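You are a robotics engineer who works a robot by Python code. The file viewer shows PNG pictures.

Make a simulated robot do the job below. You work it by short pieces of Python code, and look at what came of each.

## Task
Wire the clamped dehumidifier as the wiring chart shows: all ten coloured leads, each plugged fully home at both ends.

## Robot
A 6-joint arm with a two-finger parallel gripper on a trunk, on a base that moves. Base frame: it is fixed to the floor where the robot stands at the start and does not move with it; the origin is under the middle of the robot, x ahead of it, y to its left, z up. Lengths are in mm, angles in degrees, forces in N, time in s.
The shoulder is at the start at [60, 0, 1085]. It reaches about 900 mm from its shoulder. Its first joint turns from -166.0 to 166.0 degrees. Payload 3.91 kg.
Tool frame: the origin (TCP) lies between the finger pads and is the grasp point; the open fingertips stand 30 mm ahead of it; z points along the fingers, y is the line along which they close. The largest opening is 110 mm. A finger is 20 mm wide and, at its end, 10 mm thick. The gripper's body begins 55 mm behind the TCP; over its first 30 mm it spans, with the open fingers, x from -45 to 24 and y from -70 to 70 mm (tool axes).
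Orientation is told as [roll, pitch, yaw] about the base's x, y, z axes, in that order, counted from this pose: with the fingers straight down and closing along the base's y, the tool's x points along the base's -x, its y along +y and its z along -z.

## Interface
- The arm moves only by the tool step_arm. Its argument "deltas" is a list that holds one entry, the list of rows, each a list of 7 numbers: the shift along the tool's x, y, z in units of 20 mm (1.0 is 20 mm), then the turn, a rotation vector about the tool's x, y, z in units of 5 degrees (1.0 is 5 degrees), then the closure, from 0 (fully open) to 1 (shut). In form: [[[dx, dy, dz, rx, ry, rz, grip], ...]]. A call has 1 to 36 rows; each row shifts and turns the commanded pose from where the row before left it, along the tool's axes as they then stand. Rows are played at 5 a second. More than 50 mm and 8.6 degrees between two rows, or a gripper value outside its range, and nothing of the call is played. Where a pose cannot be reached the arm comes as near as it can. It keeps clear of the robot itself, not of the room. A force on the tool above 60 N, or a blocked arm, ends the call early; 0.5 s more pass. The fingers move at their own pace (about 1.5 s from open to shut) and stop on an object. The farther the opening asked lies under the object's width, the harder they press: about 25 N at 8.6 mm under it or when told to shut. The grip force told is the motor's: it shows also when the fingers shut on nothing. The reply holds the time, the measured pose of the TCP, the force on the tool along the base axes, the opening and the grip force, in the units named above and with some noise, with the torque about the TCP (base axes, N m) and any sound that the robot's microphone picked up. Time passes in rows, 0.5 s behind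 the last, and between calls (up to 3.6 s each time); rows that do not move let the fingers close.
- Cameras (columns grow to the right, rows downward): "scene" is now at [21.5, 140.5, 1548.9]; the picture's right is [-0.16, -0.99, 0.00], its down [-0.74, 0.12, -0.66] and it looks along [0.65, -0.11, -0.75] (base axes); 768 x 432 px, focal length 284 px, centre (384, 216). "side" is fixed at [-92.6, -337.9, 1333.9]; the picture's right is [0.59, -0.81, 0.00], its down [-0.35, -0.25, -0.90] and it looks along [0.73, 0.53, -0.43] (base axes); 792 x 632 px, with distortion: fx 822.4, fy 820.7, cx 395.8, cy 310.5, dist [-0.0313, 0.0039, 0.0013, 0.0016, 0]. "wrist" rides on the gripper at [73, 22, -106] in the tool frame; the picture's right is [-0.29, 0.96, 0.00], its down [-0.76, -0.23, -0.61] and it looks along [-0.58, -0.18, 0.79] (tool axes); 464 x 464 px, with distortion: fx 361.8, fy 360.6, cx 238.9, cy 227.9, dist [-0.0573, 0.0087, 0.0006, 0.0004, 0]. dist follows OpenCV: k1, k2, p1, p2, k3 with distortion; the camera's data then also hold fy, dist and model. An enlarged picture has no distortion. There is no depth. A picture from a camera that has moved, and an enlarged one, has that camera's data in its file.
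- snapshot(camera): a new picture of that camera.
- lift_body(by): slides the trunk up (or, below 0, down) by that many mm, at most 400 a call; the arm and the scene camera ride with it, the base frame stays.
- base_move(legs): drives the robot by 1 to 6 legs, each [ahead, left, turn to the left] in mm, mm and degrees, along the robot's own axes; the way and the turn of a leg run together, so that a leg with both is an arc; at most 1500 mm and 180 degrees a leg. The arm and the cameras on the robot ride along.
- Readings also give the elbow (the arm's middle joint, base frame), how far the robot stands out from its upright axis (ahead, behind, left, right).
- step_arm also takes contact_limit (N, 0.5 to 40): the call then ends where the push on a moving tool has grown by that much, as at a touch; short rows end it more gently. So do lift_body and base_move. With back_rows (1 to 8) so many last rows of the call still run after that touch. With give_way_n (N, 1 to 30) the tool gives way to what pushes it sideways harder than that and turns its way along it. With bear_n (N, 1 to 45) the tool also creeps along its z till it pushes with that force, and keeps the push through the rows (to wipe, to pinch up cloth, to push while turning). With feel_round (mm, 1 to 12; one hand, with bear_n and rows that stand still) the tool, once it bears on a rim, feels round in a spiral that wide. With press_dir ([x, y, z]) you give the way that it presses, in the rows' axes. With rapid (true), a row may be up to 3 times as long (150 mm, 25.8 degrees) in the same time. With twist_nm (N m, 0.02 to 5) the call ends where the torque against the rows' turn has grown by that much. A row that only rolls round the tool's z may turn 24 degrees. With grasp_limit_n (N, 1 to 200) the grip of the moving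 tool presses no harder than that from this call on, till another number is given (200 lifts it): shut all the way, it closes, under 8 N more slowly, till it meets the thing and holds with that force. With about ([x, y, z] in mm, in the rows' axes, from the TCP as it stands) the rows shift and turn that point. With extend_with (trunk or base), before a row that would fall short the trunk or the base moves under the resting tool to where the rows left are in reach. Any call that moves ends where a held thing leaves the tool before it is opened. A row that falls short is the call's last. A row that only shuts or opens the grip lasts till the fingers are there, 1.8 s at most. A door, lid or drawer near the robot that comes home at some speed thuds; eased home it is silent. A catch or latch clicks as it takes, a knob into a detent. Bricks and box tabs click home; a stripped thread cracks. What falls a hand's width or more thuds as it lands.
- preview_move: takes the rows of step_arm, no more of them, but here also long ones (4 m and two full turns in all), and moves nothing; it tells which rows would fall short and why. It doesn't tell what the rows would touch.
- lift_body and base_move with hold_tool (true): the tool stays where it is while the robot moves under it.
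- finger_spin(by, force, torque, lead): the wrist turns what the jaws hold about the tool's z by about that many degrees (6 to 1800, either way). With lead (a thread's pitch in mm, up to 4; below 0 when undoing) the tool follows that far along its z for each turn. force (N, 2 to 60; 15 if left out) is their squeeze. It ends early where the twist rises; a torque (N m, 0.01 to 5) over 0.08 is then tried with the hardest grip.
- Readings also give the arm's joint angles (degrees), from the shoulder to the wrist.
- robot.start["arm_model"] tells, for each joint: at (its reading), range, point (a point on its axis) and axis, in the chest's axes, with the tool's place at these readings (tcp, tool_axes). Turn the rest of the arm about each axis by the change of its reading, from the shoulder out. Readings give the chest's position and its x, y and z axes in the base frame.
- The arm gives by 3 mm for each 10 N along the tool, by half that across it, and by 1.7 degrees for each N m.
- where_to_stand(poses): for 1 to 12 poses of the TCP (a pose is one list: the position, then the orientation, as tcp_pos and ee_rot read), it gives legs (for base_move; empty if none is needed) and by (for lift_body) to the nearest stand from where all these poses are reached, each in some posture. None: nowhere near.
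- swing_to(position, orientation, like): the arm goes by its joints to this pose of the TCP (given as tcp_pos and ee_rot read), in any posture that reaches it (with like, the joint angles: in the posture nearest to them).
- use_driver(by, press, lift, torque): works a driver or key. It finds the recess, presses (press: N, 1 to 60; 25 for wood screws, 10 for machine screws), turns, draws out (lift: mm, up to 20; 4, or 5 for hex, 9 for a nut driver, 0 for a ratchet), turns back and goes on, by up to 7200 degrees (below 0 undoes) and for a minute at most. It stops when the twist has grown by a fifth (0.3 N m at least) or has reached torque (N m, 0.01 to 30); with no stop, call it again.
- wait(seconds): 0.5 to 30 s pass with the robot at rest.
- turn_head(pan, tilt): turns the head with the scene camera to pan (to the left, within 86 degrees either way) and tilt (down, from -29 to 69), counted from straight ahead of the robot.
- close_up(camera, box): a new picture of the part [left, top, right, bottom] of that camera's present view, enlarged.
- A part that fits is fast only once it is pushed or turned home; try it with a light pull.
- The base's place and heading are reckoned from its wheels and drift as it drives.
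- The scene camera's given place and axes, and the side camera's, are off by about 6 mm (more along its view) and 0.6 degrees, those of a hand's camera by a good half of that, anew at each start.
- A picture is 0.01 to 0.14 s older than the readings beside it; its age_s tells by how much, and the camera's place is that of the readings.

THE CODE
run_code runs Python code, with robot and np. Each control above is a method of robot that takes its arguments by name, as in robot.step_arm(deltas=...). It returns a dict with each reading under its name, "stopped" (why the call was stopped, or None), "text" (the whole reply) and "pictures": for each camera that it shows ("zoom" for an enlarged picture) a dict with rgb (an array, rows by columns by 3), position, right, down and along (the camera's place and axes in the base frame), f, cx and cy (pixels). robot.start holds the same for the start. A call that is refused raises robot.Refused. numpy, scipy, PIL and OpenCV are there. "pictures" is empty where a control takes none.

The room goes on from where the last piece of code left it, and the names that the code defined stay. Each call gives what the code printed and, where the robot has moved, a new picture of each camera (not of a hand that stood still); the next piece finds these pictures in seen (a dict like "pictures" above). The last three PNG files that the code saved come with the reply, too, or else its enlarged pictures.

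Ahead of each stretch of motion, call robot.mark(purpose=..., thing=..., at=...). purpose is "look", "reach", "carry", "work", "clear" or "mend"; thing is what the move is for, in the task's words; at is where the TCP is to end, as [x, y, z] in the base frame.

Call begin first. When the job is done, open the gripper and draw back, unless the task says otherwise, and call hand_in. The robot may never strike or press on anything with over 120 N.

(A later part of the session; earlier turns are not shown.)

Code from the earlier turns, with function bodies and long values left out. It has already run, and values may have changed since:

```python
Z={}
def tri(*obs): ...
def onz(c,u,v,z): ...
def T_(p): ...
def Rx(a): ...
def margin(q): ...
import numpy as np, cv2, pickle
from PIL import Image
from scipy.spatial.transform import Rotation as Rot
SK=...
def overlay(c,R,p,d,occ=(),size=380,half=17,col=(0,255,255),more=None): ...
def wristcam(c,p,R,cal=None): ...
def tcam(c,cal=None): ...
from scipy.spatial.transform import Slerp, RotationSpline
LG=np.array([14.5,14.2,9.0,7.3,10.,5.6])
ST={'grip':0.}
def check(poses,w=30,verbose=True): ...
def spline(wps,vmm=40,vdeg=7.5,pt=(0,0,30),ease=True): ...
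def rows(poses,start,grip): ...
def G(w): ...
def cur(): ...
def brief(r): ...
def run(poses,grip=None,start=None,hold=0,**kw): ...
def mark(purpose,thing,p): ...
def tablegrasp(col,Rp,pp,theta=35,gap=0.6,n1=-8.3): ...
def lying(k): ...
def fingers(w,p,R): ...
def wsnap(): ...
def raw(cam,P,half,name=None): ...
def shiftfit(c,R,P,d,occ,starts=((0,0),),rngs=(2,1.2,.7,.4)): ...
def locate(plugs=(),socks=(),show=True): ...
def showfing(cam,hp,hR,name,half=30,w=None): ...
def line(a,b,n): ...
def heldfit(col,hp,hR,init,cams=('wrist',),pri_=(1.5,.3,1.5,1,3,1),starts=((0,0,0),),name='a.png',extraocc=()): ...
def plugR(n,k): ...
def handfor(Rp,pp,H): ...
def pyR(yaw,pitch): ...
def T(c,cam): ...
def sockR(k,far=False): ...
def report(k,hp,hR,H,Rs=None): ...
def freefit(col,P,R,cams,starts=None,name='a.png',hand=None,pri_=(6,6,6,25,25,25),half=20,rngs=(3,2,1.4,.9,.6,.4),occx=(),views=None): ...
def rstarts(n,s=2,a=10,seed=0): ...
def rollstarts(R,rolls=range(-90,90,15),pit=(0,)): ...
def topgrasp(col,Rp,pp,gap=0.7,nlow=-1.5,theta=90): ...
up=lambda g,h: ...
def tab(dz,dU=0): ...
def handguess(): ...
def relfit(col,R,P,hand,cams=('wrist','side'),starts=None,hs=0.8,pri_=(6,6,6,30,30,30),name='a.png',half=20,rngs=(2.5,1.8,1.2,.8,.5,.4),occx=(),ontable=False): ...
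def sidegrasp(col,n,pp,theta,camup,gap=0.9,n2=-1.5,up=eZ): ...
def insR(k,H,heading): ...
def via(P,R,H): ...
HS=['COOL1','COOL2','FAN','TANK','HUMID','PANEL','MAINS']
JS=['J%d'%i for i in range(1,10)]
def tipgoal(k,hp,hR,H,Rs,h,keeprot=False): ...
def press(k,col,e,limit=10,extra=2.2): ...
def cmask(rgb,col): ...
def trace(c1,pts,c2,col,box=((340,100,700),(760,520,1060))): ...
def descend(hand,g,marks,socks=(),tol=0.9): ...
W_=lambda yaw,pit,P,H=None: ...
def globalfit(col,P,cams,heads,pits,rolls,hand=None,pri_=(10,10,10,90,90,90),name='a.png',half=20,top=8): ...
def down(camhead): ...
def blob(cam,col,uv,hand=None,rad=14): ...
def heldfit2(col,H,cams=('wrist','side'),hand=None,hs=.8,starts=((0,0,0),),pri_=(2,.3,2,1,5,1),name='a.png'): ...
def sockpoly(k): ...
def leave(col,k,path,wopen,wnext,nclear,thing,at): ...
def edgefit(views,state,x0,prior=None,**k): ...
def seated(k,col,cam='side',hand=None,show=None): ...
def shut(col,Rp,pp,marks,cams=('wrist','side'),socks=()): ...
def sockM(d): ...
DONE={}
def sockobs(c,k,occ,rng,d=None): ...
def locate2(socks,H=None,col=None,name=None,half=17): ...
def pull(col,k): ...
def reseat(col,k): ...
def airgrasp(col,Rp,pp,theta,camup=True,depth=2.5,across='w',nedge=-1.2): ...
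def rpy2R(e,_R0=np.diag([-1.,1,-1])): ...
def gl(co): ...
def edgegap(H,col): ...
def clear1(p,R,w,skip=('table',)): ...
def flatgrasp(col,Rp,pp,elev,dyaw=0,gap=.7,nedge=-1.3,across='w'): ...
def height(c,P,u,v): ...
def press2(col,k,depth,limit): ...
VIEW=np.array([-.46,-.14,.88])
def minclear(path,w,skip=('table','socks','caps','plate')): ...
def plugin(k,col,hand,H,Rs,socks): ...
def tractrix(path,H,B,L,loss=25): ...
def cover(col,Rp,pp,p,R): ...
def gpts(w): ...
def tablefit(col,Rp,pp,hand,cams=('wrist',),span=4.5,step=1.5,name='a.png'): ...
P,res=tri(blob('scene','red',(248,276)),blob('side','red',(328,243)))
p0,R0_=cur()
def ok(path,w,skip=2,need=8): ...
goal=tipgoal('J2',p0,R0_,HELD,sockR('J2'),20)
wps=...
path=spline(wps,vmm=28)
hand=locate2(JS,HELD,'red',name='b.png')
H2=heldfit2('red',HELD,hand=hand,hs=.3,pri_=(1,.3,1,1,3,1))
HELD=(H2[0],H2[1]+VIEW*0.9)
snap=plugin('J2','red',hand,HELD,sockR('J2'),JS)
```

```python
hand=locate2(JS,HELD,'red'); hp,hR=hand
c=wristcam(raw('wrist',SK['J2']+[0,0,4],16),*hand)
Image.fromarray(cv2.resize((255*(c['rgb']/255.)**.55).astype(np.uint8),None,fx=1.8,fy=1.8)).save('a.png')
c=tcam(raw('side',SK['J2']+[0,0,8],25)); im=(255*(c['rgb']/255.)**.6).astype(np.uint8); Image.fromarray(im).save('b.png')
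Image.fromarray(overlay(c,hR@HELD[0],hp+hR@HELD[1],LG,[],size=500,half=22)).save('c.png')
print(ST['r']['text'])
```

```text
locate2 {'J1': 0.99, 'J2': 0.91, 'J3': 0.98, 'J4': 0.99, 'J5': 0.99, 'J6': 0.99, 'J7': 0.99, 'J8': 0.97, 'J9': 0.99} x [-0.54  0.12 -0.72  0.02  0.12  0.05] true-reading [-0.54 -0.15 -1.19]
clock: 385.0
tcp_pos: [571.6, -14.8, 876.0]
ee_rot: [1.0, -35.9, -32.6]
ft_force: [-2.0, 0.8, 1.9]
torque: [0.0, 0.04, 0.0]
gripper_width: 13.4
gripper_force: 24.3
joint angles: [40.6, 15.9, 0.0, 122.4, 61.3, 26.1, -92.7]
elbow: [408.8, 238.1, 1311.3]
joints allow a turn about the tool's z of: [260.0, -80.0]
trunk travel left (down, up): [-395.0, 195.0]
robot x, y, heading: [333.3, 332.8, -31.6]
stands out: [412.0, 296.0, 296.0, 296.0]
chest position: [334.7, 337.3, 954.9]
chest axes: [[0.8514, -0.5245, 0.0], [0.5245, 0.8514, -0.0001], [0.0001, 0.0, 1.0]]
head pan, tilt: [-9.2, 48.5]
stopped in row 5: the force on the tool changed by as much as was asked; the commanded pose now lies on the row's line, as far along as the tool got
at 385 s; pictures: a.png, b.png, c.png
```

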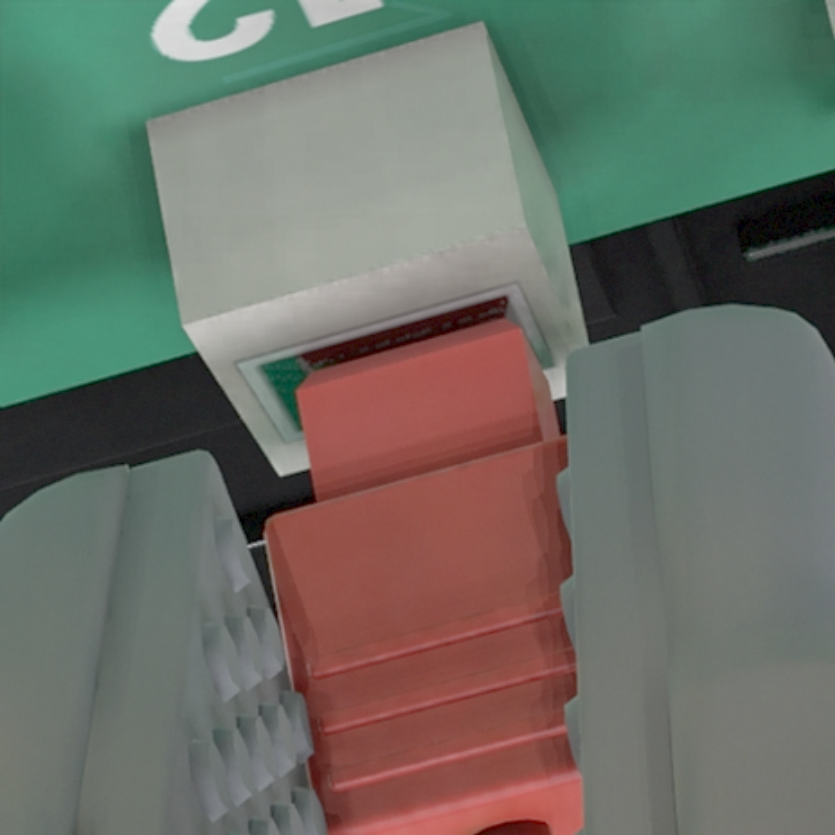

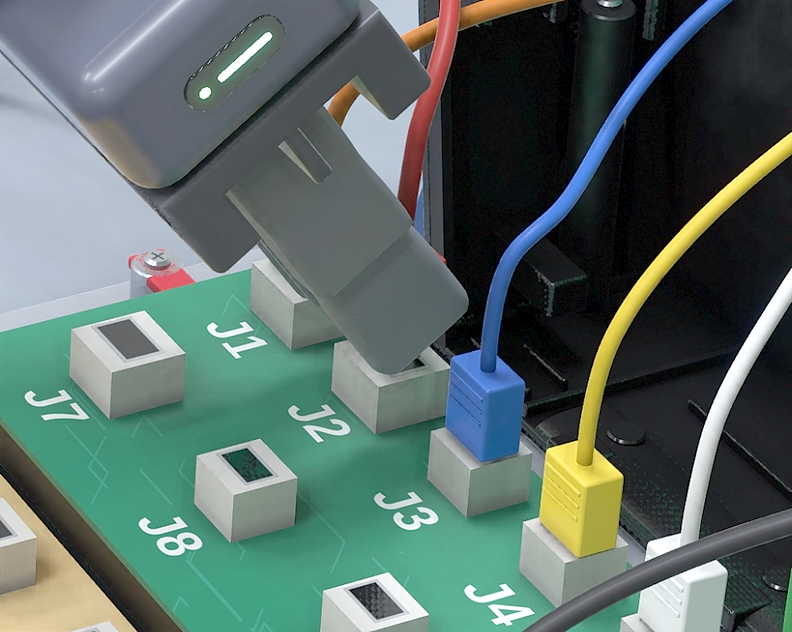

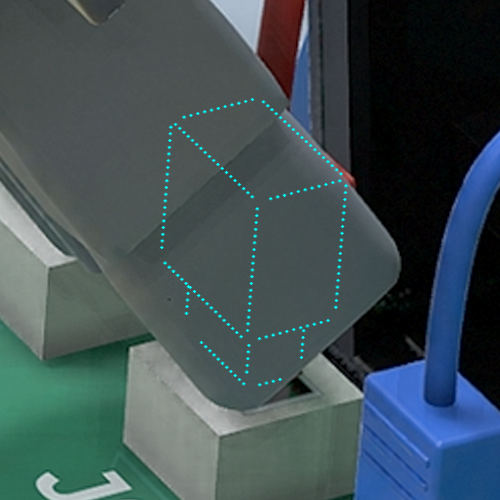

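```python
HELD=(HELD[0],HELD[1]+VIEW*1.0)
e=report('J2',hp,hR,HELD)
r=press('J2','red',e,limit=20,extra=7.8); snap='snap' in r['text']; print(snap)
if snap: DONE['J2']='red'; pull('red','J2')
hand=locate2(JS,HELD,'red'); report('J2',*hand,HELD)
Image.fromarray(seated('J2','red','wrist',hand)).save('b.png')
P,res=tri(blob('scene','red',(415,256)),blob('side','red',(459,385))); print(P,res)
Rf,Pf=globalfit('red',P,('side','scene'),(95,115,135),(20,38),(-25,0,25),pri_=(6,6,6,40,40,40),top=4)
```

```text
tip-socket [0.89 0.77 0.04] rot [ 0.27 -0.03  0.14]
t 389.2 p [497.51 277.73 866.6 ] F [-1.68  0.87 17.8 ] w 13.4 gf 24.9 q [  41.   18.  123.   68.   25. -100.] stopped: None heard: snap
  err [-1.32  0.11  6.04] rot [-0.19 -0.79 -0.12]
True
t 391.5 p [498.61 278.03 868.7 ] F [-1.08 -0.52 -9.1 ] w 13.4 gf 25.2 q [ 40.  17. 122.  63.  25. -94.] stopped: None
  err [ 1.1   0.3  -7.24] rot [0.21 1.39 0.12]
pull: moved [1.1 0.3 2.1]
locate2 {'J1': 0.99, 'J2': 0.94, 'J3': 0.98, 'J4': 0.99, 'J5': 0.99, 'J6': 0.99, 'J7': 0.97, 'J8': 0.95, 'J9': 0.99} x [-0.25  0.07 -0.39 -0.04 -0.04  0.01] true-reading [ 0.45 -0.89 -1.21]
tip-socket [ 0.66 -0.24 -7.44] rot [0.22 0.4  0.07]
J2 red wrist gap 0.28 [-0.04  0.    0.28 -0.09  0.64 -0.37] score 0.89
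[523.48 453.82 804.91] [0.0, 0.0]
[0.31 0.69] [521.77 456.87 803.92] [126.66  23.13  -1.54] n [-0.55  0.74 -0.39] w [-0.8  -0.61 -0.02]
[0.29 0.68] [521.69 456.92 803.99] [126.23  24.64  -1.88] n [-0.54  0.73 -0.42] w [-0.8  -0.6  -0.03]
[0.36 0.53] [521.38 456.88 804.91] [122.16  34.75  -4.16] n [-0.44  0.7  -0.57] w [-0.82 -0.57 -0.06]
[0.41 0.43] [521.22 456.85 805.02] [123.46  35.05  -4.21] n [-0.45  0.68 -0.57] w [-0.81 -0.59 -0.06]
at 392 s; pictures: scene, wrist, side, b.png, a.png
```

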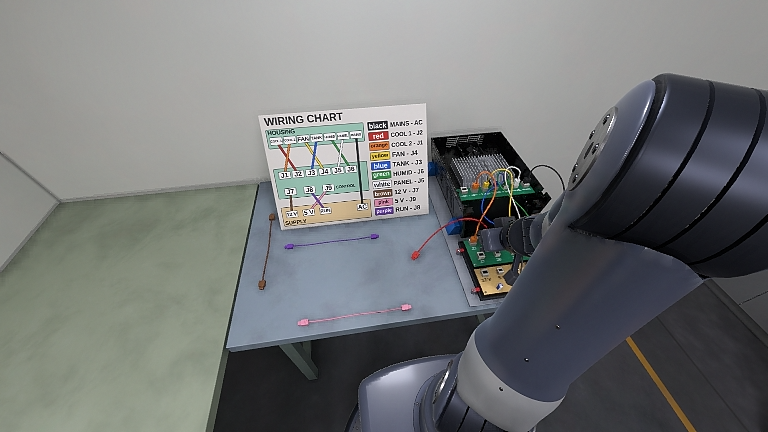

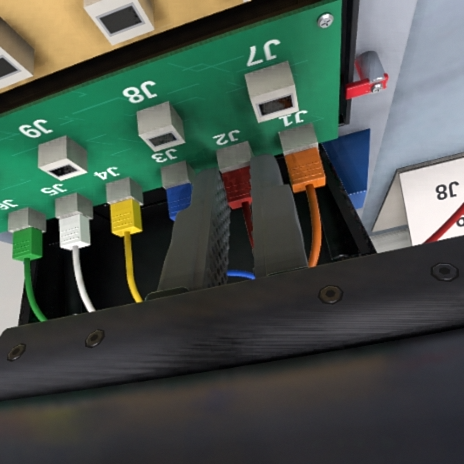

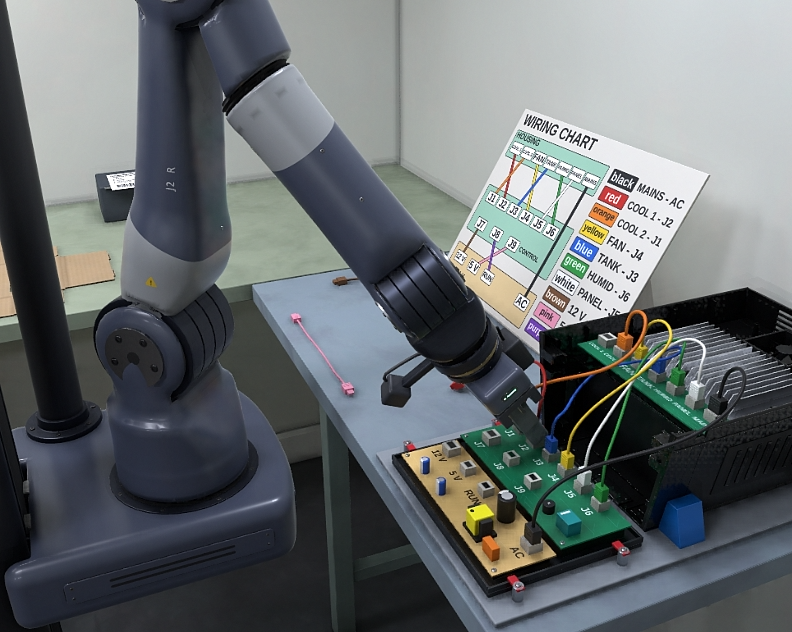

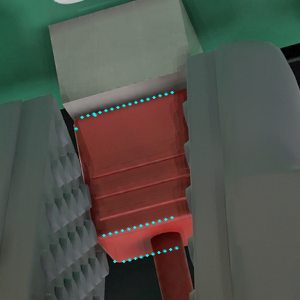

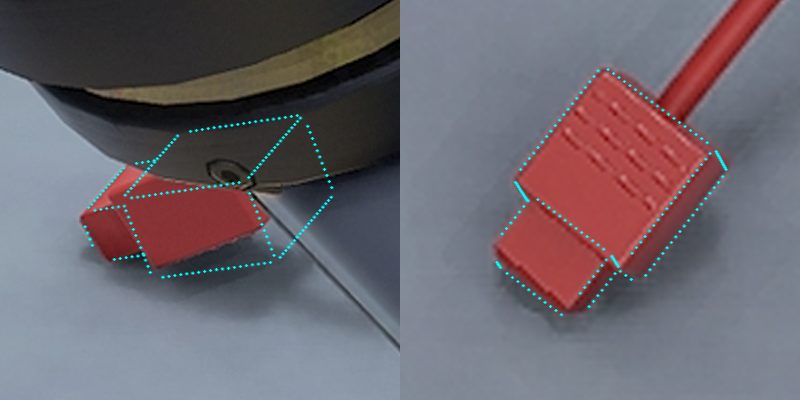

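```python
p0,R0_=cur(); mark('work','red plug into J2',p0)
r=run(line((p0,R0_),(p0-[0,0,9],R0_),10),1.0,contact_limit=22)
hand=locate2(JS,HELD,'red'); seated('J2','red','wrist',hand)
Rf,Pf=pyR(123,35)@Rx(-4),np.array([521.3,456.9,805.0])
gp,gR=airgrasp('red',Rf,Pf,38,depth=1.5,nedge=-1.6); print(clear1(gp,gR,23,skip=()))
p0,R0_=cur()
pre=(gp-27*gR[:,2],gR)
a=(p0-24*R0_[:,2]+[0,0,8],R0_)
S=Slerp([0,1],Rot.from_matrix([R0_,gR]))
path=line((p0,R0_),a,2)+spline([a,(a[0]+[-16,8,22],R0_),(np.array([465,370,940.]),S(.45).as_matrix()),(np.array([505,440,915.]),S(.92).as_matrix()),pre],vmm=34)
print(ok(path,23))
```

```text
t 393.8 p [498.83 277.46 867.3 ] F [-4.18  2.75 15.8 ] w 13.4 gf 25.2 q [ 41.  18. 123.  67.  25. -99.] stopped: None
  err [ 0.22 -0.57  7.6 ] rot [ 0.04 -1.1   0.06]
locate2 {'J1': 0.99, 'J2': 0.94, 'J3': 0.98, 'J4': 0.99, 'J5': 0.99, 'J6': 0.99, 'J7': 0.95, 'J8': 0.94, 'J9': 0.99} x [-0.99  0.01 -0.09 -0.08  0.02  0.04] true-reading [-0.35 -0.37 -0.57]
J2 red wrist gap -0.11 [-0.06 -0.06 -0.11  0.11 -0.28  0.37] score 0.89
{'table': (7.0, 'tip')}
16 rows; q end [ 10.  28. 100.  16.  63.  35.] margin 27 max dq [ 6.  6.  3. 14.  5. 24.] J6 [27. 66.] {'table': (32.8, 'tip', 15), 'wallL': (33.1, 'conn', 15), 'boards': (23.5, 'tip', 0), 'socks': (5.5, 'tip', 0)}
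clear 33.1
True
at 394 s; pictures: scene, wrist, side, 1944_zoom.png, 1946_zoom.png, 1948_zoom.png
```

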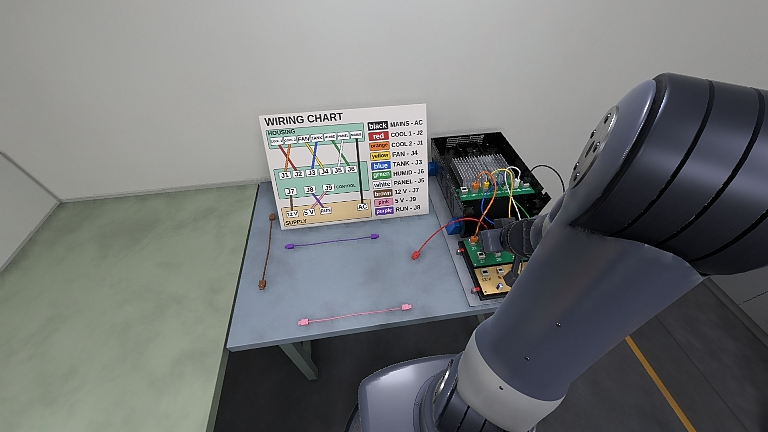

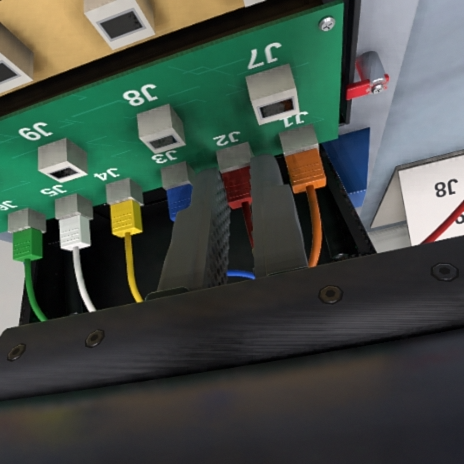

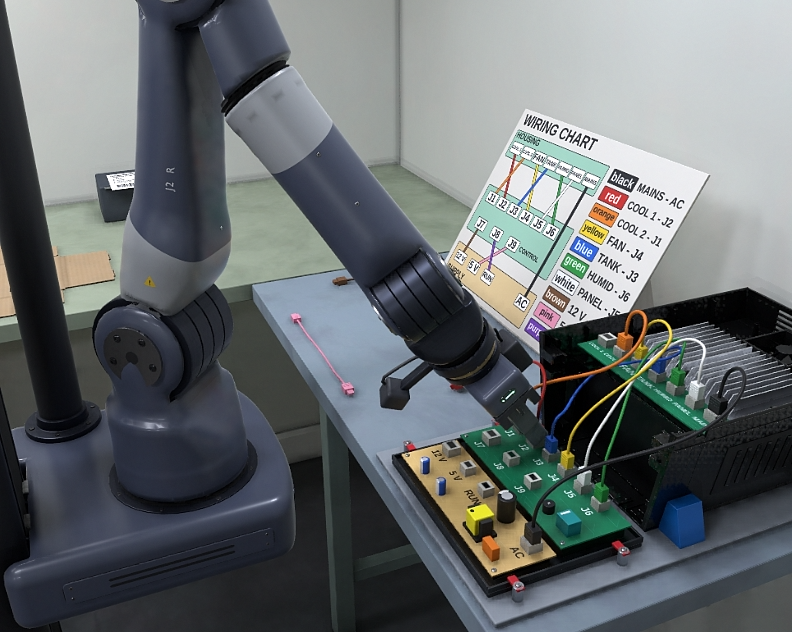

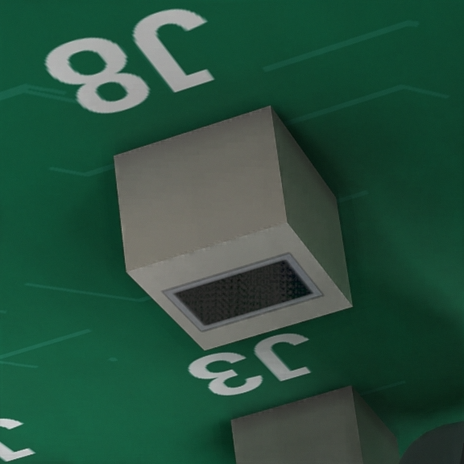

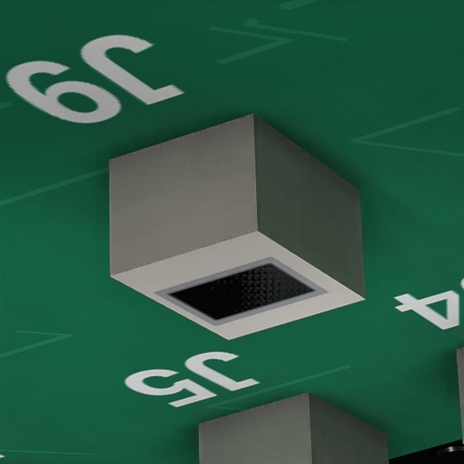

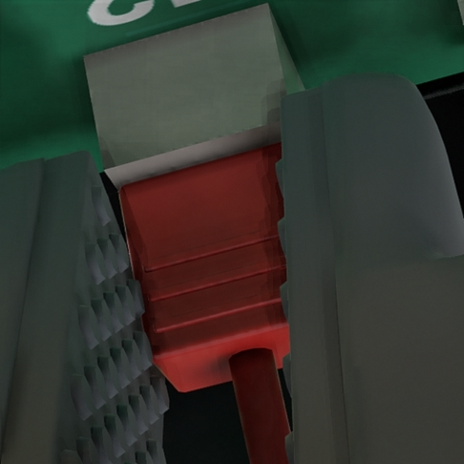

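```python
r=leave('red','J2',path,18,23,4,'red lead, free plug',gp)
hand=handguess()
Rf2,Pf2,hp,hR=relfit('red',Rf,Pf,hand,cams=('wrist','side'),starts=rstarts(5,1.5,5),hs=.8)
print(hp-ST['p']); showfing('side',hp,hR,'b.png')
```

```text
t 396.0 p [468.87 289.02 919.6 ] F [ 1.15 -0.37 -0.7 ] w 18.5 gf 0.0 q [ 43.   5. 124.  47.  33. -78.] stopped: None
  err [1.72 0.16 0.82] rot [-0.1   0.57 -0.37]
t 399.0 p [532.13 436.46 863.1 ] F [-0.32  0.16  0.2 ] w 23.5 gf 0.1 q [ 10.  28. 100.  15.  64.  35.] stopped: None
  err [ 1.77 -1.75 -1.36] rot [-0.23  0.81 -0.15]
plug [521.01 456.57 805.26] ypr [121.46  34.89  -6.92] hand shift [-0.07  0.21  0.72] score [0.89 0.81] [1.7, 1.7, 1.7]
[-0.08  0.27  0.23]
at 399 s; pictures: scene, wrist, side, a.png, b.png
```

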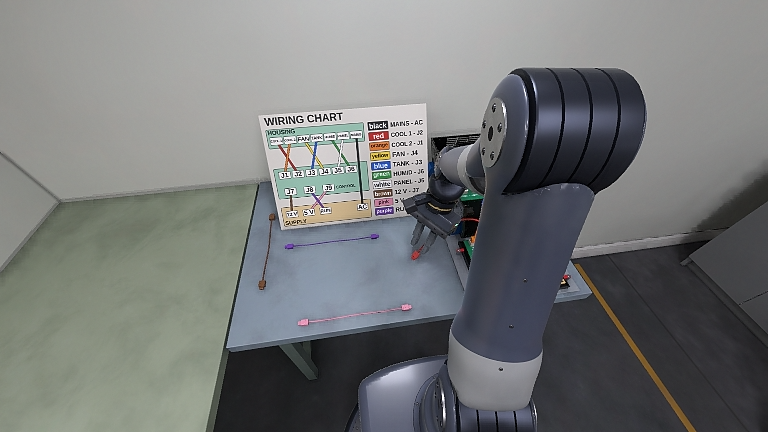

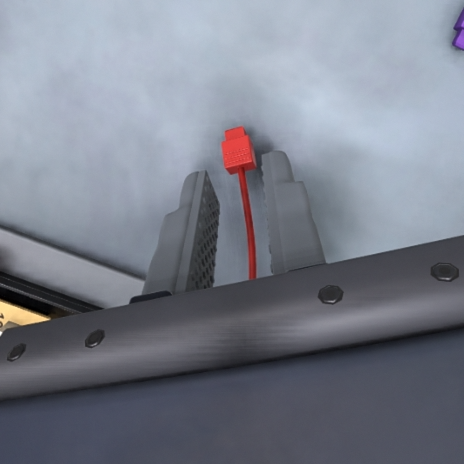

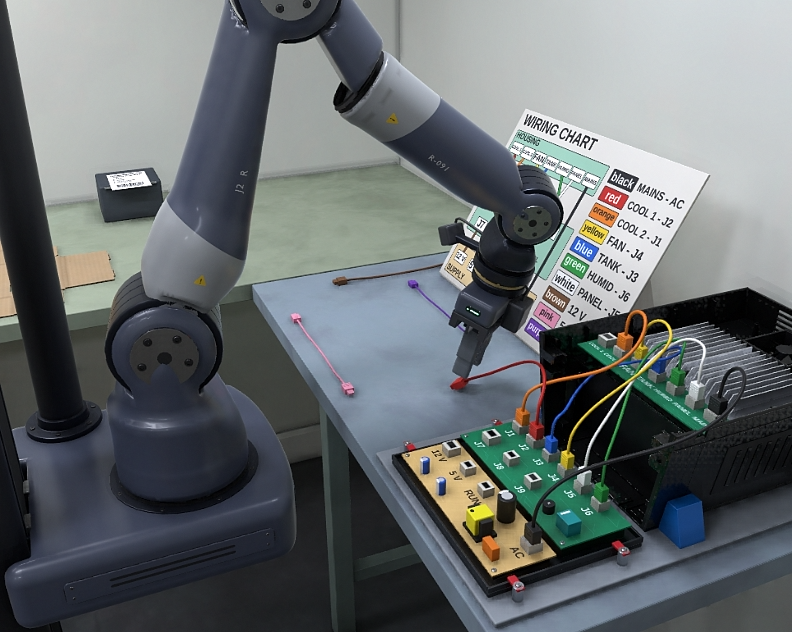

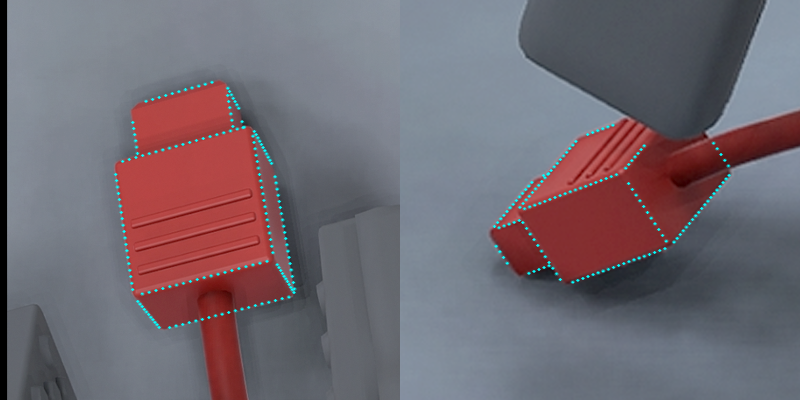

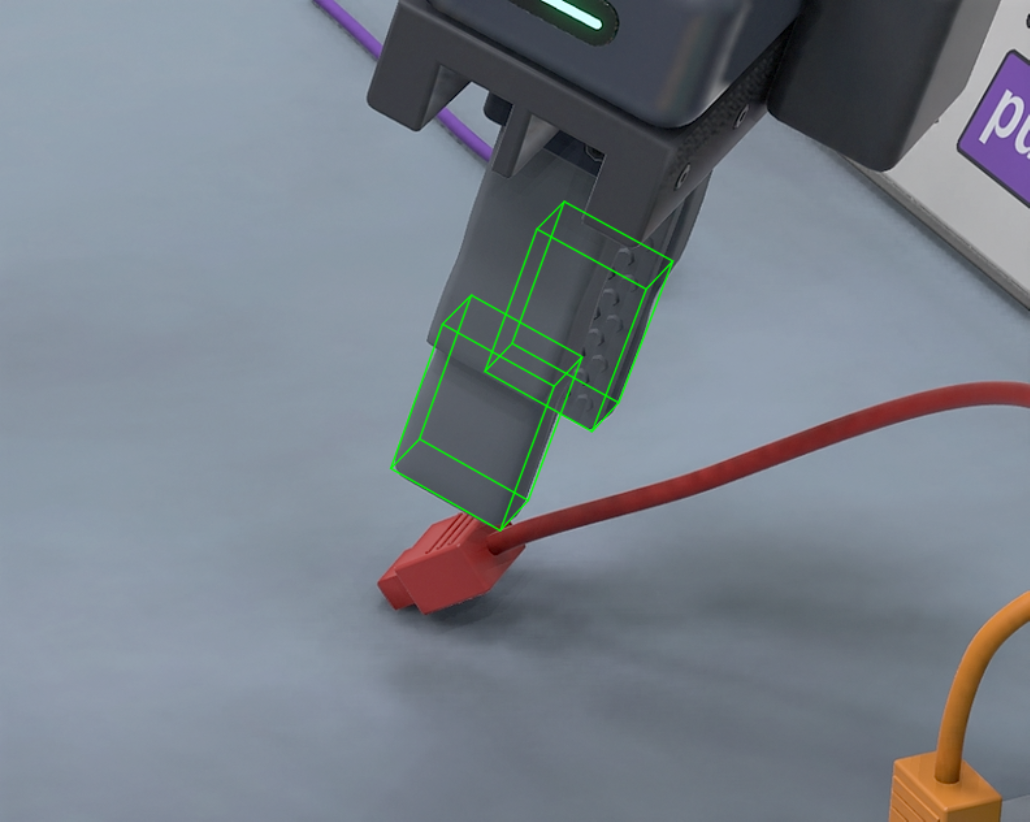

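```python
hp=hp+hR@VIEW*0.8
gp,gR=airgrasp('red',Rf2,Pf2,38,depth=1.5,nedge=-1.8)
a=(gp-14*gR[:,2],gR)
r=run(line((hp,hR),a,3)+line(a,(gp,gR),4),start=(hp,hR),contact_limit=2.5)
Rf3,Pf3,hp,hR=relfit('red',Rf2,Pf2,handguess(),cams=('wrist','side'),starts=rstarts(3,1.,4),hs=.8,pri_=(.5,.5,.3,10,10,10))
H0=(hR.T@Rf3,hR.T@(Pf3-hp)); print('plug in tool',H0[1],'planned',gR.T@(Pf2-gp)); edgegap(H0,'red'); print(cover('red',Rf3,Pf3,hp,hR))
showfing('side',hp,hR,'b.png',half=20)
```

```text
t 400.8 p [525.3  446.82 840.  ] F [0.24 0.38 0.6 ] w 23.5 gf 0.1 q [ 10.  29. 104.  19.  57.  31.] stopped: None
  err [-0.39  2.6   1.06] rot [-0.06 -0.13 -0.27]
plug [520.97 456.37 805.11] ypr [121.39  36.24  -6.53] hand shift [ 0.54 -0.83 -0.27] score [0.89 0.81] [1.7, 1.7, 1.4]
plug in tool [ 1.36 -0.85 36.26] planned [ 2.38  0.   36.1 ]
finger end stands 2.2 behind the plug face
59
at 401 s; pictures: scene, wrist, side, a.png, b.png
```

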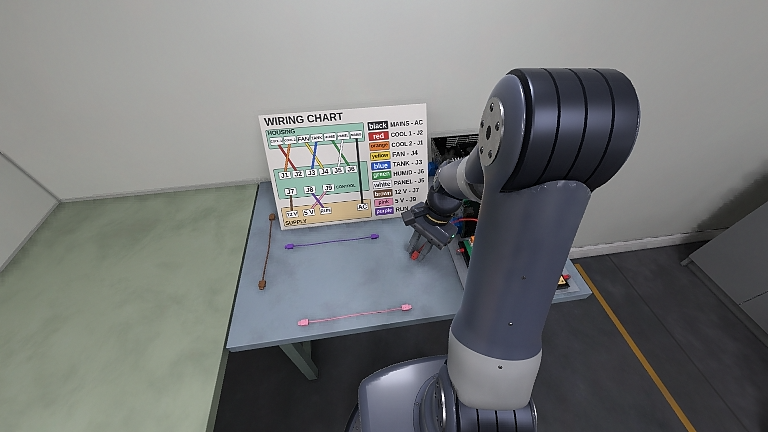

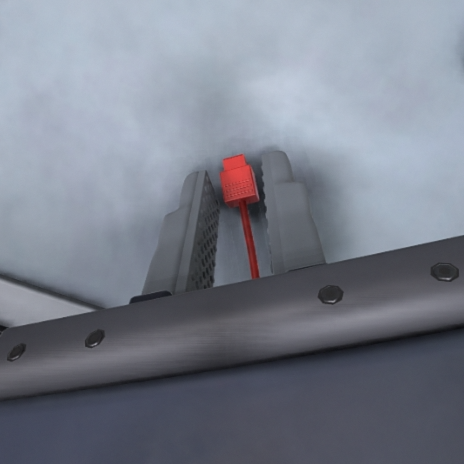

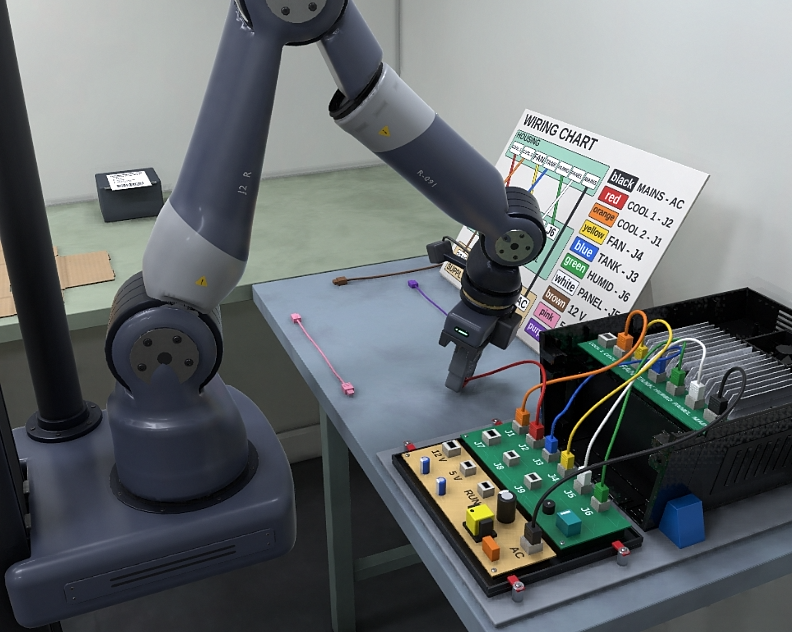

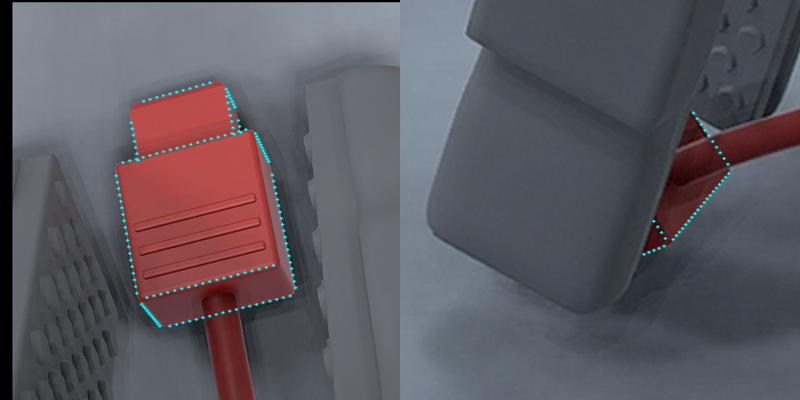

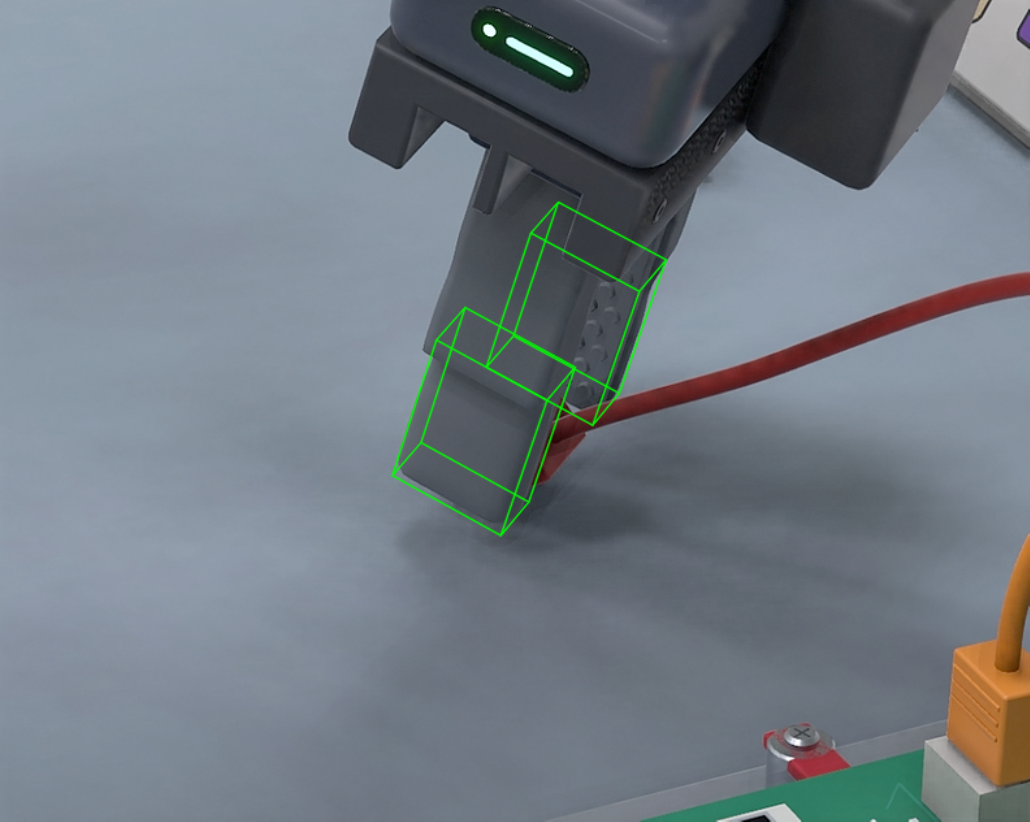

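```python
r=run([cur()],1.0,hold=4)
H0=(gR.T@Rf2,H0[1].copy()); H0[1][1]=0
hand=handguess()
HELD=heldfit2('red',H0,hand=hand,hs=.5,pri_=(1,.3,.7,1,4,1))
edgegap(HELD,'red')
p0,R0_=cur()
goal=tipgoal('COOL1',p0,R0_,HELD,sockR('COOL1'),18)
wps=[(p0,R0_),(p0+[-2,-3,30],R0_),W_(138,58,[520,412,915]),W_(163,80,[545,345,982]),W_(178,90,[612,311,978]),goal]
path=spline(wps,vmm=30)
print([round(np.linalg.norm(p+R@(HELD[1]-HELD[0][:,0]*14.5)-SK['J2']-[0,0,14.5])) for p,R in path])
if 12.5<r['gripper_width']<14.5 and ok(path,14):
    mark('carry','red plug to COOL 1',goal[0])
    r=run(path,1.0,hold=1)
    hand=locate2(HS,HELD,'red',name='b.png')
    H2=heldfit2('red',HELD,hand=hand,hs=.2,pri_=(1,.3,1,1,3,1))
    report('COOL1',*hand,H2)
    c=wristcam(raw('wrist',SK['COOL1']+[0,10,8],35),*hand); Z['mw']=c; Image.fromarray(cv2.resize((255*(c['rgb']/255.)**.5).astype(np.uint8),None,fx=2,fy=2)).save('c.png')
```

```text
t 402.4 p [525.08 444.84 842.5 ] F [0.14 0.55 0.  ] w 13.3 gf 24.7 q [ 10.  29. 104.  19.  57.  31.] stopped: None
  err [-0.22 -1.99  2.5 ] rot [0. 0. 0.]
held [ 1.71  0.18 37.38] theta 37.4 x [ 1.1  -0.18 -0.41  0.67  0.64  0.4   0.01 -1.21 -0.22] score [0.78 0.9 ] []
finger end stands 3.6 behind the plug face
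[171, 167, 161, 156, 152, 150, 151, 155, 160, 163, 161, 161, 166, 169, 160, 155]
16 rows; q end [ 25.  13. 103.  30.  32. -46.] margin 45 max dq [ 4.  5.  2.  9.  5. 15.] J6 [32. 65.] {'table': (20.0, 'tip', 0), 'wallL': (19.0, 'tip', 15), 'socks': (12.4, 'tip', 15)}
clear 19.0
t 406.0 p [608.48 308.73 971.9 ] F [-1.01  0.33 -0.3 ] w 13.3 gf 24.8 q [ 25.  14. 104.  31.  32. -47.] stopped: None
  err [ 2.19  1.44 -3.29] rot [ 0.22 -0.35  0.11]
locate2 {'COOL1': 0.92, 'COOL2': 0.89, 'FAN': 0.95, 'TANK': 0.79, 'HUMID': 0.82} x [-1.34  0.38 -0.55  0.12  0.    0.14] true-reading [-0.43 -0.07 -0.62]
held [ 1.89  0.3  37.11] theta 36.9 x [-0.1  -0.11  0.31  0.11  0.48 -0.14  0.06 -0.    0.09] score [0.92 0.99] []
tip-socket [ 1.69  1.74 14.3 ] rot [ 0.36 -0.75  0.1 ]
at 406 s; pictures: scene, wrist, side, b.png, a.png, c.png
```

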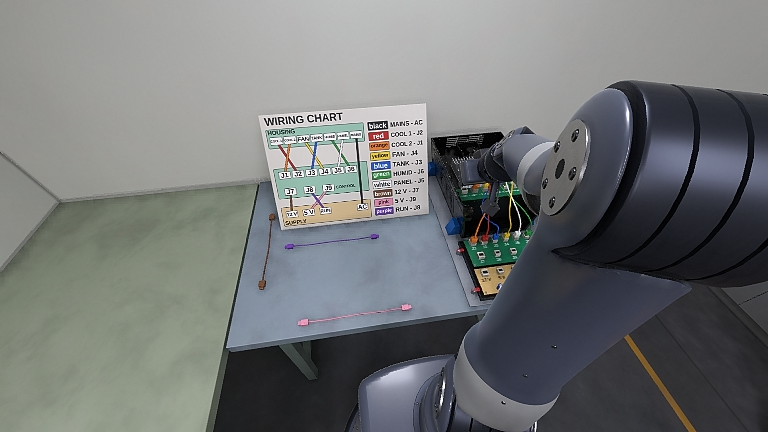

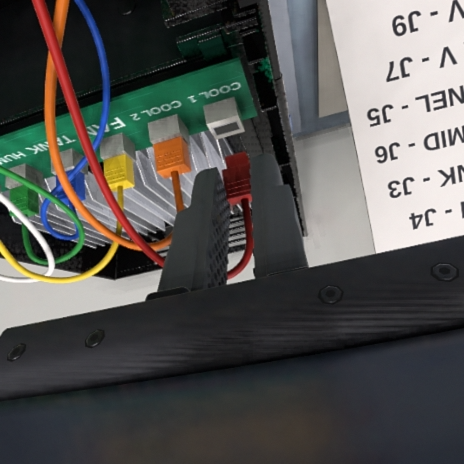

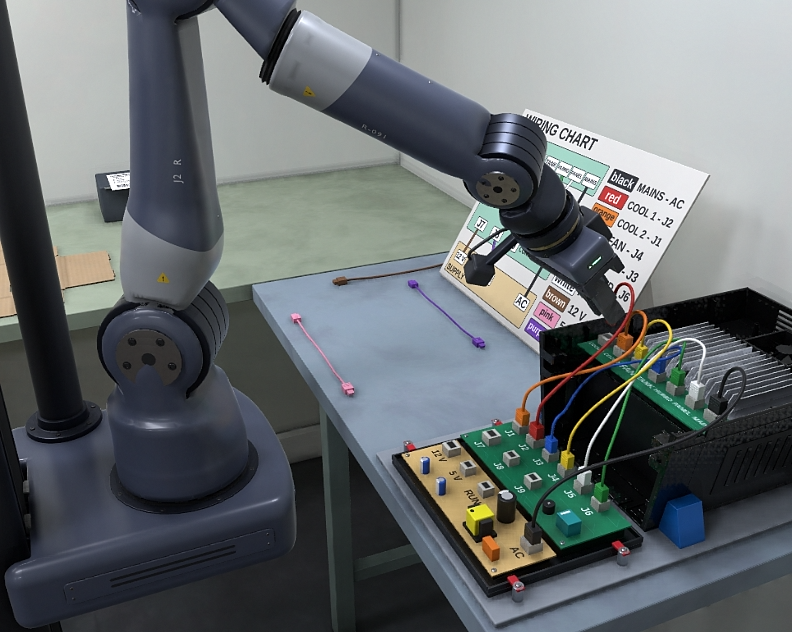

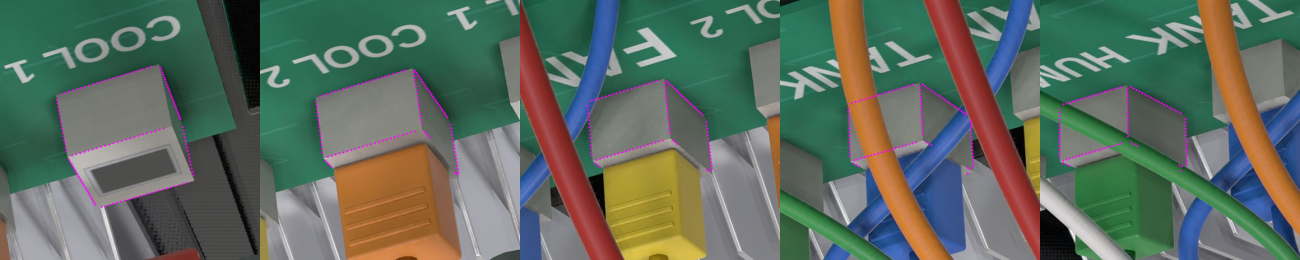

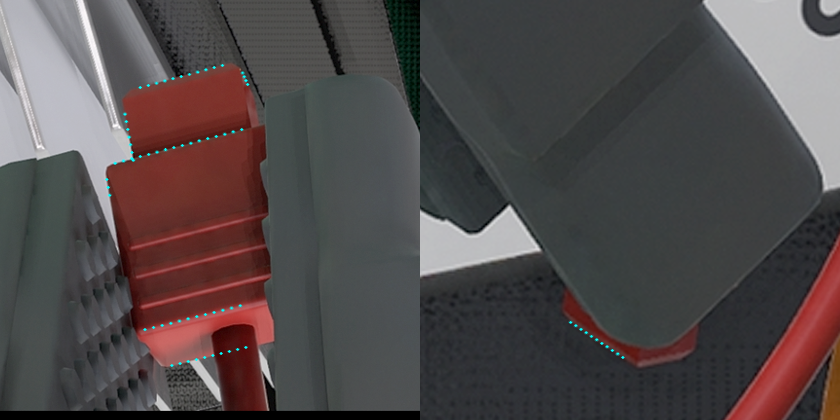

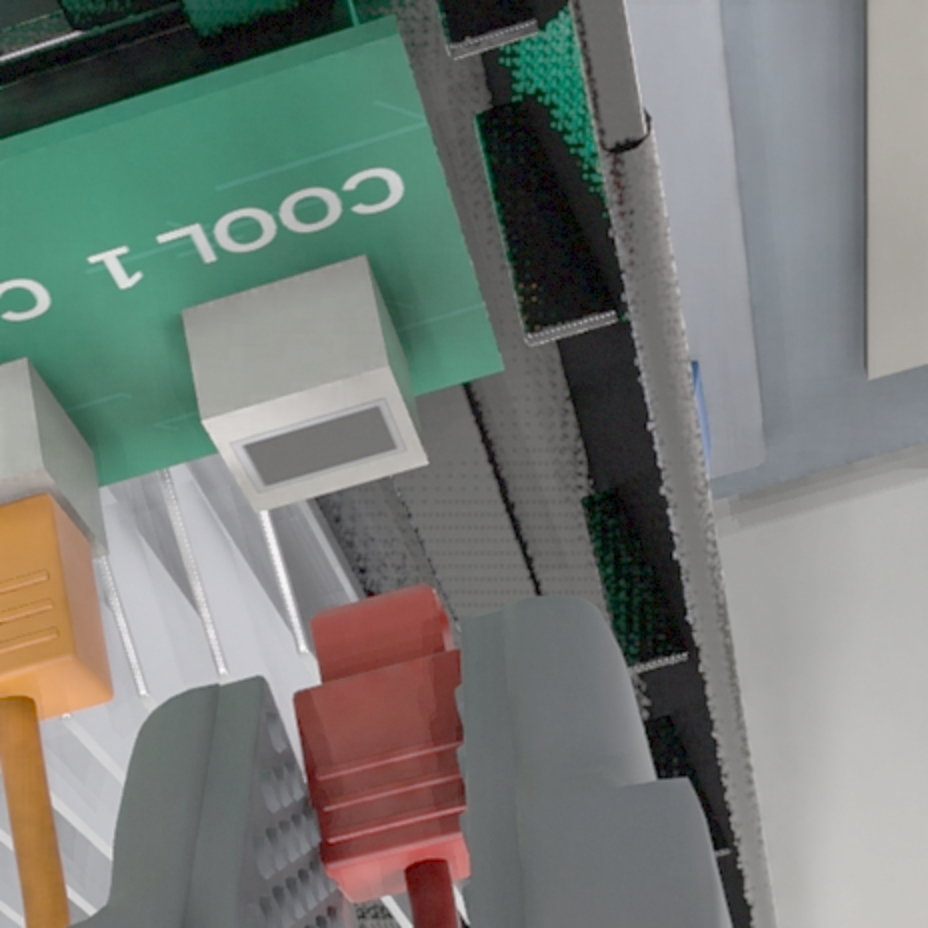

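```python
c=Z['mw']
for z in (921,922.6,924): print(z,'rib tip',onz(c,529/2,343/2,z),'root',onz(c,615/2,320/2,z))
HELD=(H2[0],H2[1]+VIEW*0.4)
p,R=tipgoal('COOL1',*hand,HELD,sockR('COOL1'),-7.6)
for x,z in ((10,30),(10,25),(5,30)): print([np.round(p+R@np.array([x,y,z]),1) for y in (6.7,16.7)])
```

```text
921 rib tip [619.63 325.83 921.  ] root [620.07 332.33 921.  ]
922.6 rib tip [617.18 325.95 922.6 ] root [617.61 332.34 922.6 ]
924 rib tip [615.03 326.06 924.  ] root [615.46 332.35 924.  ]
[array([616.6, 314. , 919.9]), array([616.7, 324. , 919.9])]
[array([613.6, 314. , 923.9]), array([613.7, 324. , 923.9])]
[array([620.6, 313.9, 922.9]), array([620.7, 323.9, 922.9])]
at 406 s; pictures: none, as the robot has not moved
```

```python
def pull(col,k):
    p0,R0_=cur(); F0=max(T_(ST['r']['ft_force'])[2],0); mark('work','light pull on the %s plug in %s'%(col,k),p0)
    d1=F0*0.33; a=(p0+[0,0,d1],R0_); b=(p0+[0,0,d1+3.2],R0_)
    r=run((line((p0,R0_),a,2) if d1>.5 else [])+line(a,b,6),1.0,contact_limit=float(F0+3.5)); print('pull: moved',ST['p']-p0); return r
snap=plugin('COOL1','red',hand,HELD,sockR('COOL1'),HS); print(snap)
```

```text
tip-socket [ 2.05  1.68 14.13] rot [ 0.36 -0.75  0.1 ]
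t 407.2 p [605.55 307.   961.1 ] F [ 0.34 -0.38 -0.7 ] w 13.3 gf 25.3 q [ 25.  15. 104.  30.  31. -47.] stopped: None
  err [-0.95 -0.26  1.06] rot [ 0.06  0.47 -0.05]
locate2 {'COOL1': 0.91, 'COOL2': 0.92, 'FAN': 0.92, 'TANK': 0.57, 'HUMID': 0.85} x [-0.49  0.09  0.66  0.04 -0.01  0.12] true-reading [-0.14  0.17  0.14]
tip-socket [-1.37 -0.05  3.65] rot [0.04 0.42 0.06]
t 407.9 p [607.74 306.44 961.6 ] F [0.53 0.08 0.2 ] w 13.3 gf 24.3 q [ 25.  15. 104.  31.  30. -48.] stopped: None
  err [ 1.24 -0.82  1.56] rot [ 0.04 -0.23 -0.05]
locate2 {'COOL1': 0.86, 'COOL2': 0.91, 'FAN': 0.92, 'TANK': 0.58, 'HUMID': 0.86} x [-1.38  0.51 -0.57  0.02 -0.    0.12] true-reading [-1.24  0.78 -1.76]
tip-socket [ 0.11 -0.04  2.46] rot [-0.03 -0.15  0.05]
t 413.0 p [605.05 307.06 950.9 ] F [-0.3  -0.87  1.3 ] w 13.3 gf 24.9 q [ 25.  16. 106.  34.  28. -52.] stopped: stopped in row 21: the force on the tool changed by as much as was asked; the commanded pose now lies on the row's line, as far along as the tool got heard: snap
  err [-2.6   0.59  7.16] rot [-0.09 -0.5   0.04]
t 414.6 p [605.64 307.05 951.3 ] F [-1.32 -0.32  1.1 ] w 13.3 gf 25.1 q [ 25.  16. 105.  32.  29. -49.] stopped: stopped in row 6: the force on the tool changed by as much as was asked; the commanded pose now lies on the row's line, as far along as the tool got
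  err [ 0.58 -0.   -3.23] rot [-0.07  0.8  -0.16]
pull: moved [ 0.58 -0.    0.4 ]
locate2 {'COOL1': 0.94, 'COOL2': 0.92, 'FAN': 0.85, 'TANK': 0.57, 'HUMID': 0.87} x [-0.36  0.73 -0.38  0.12  0.    0.21] true-reading [ 0.32  0.13 -0.91]
tip-socket [-0.63 -0.14 -7.09] rot [-0.14  0.12  0.07]
COOL1 red wrist gap 1.09 [-2.55 -0.02  1.09 -0.6  -0.02 -4.47] score 0.86
True
at 415 s; pictures: scene, wrist, side, a.png
```

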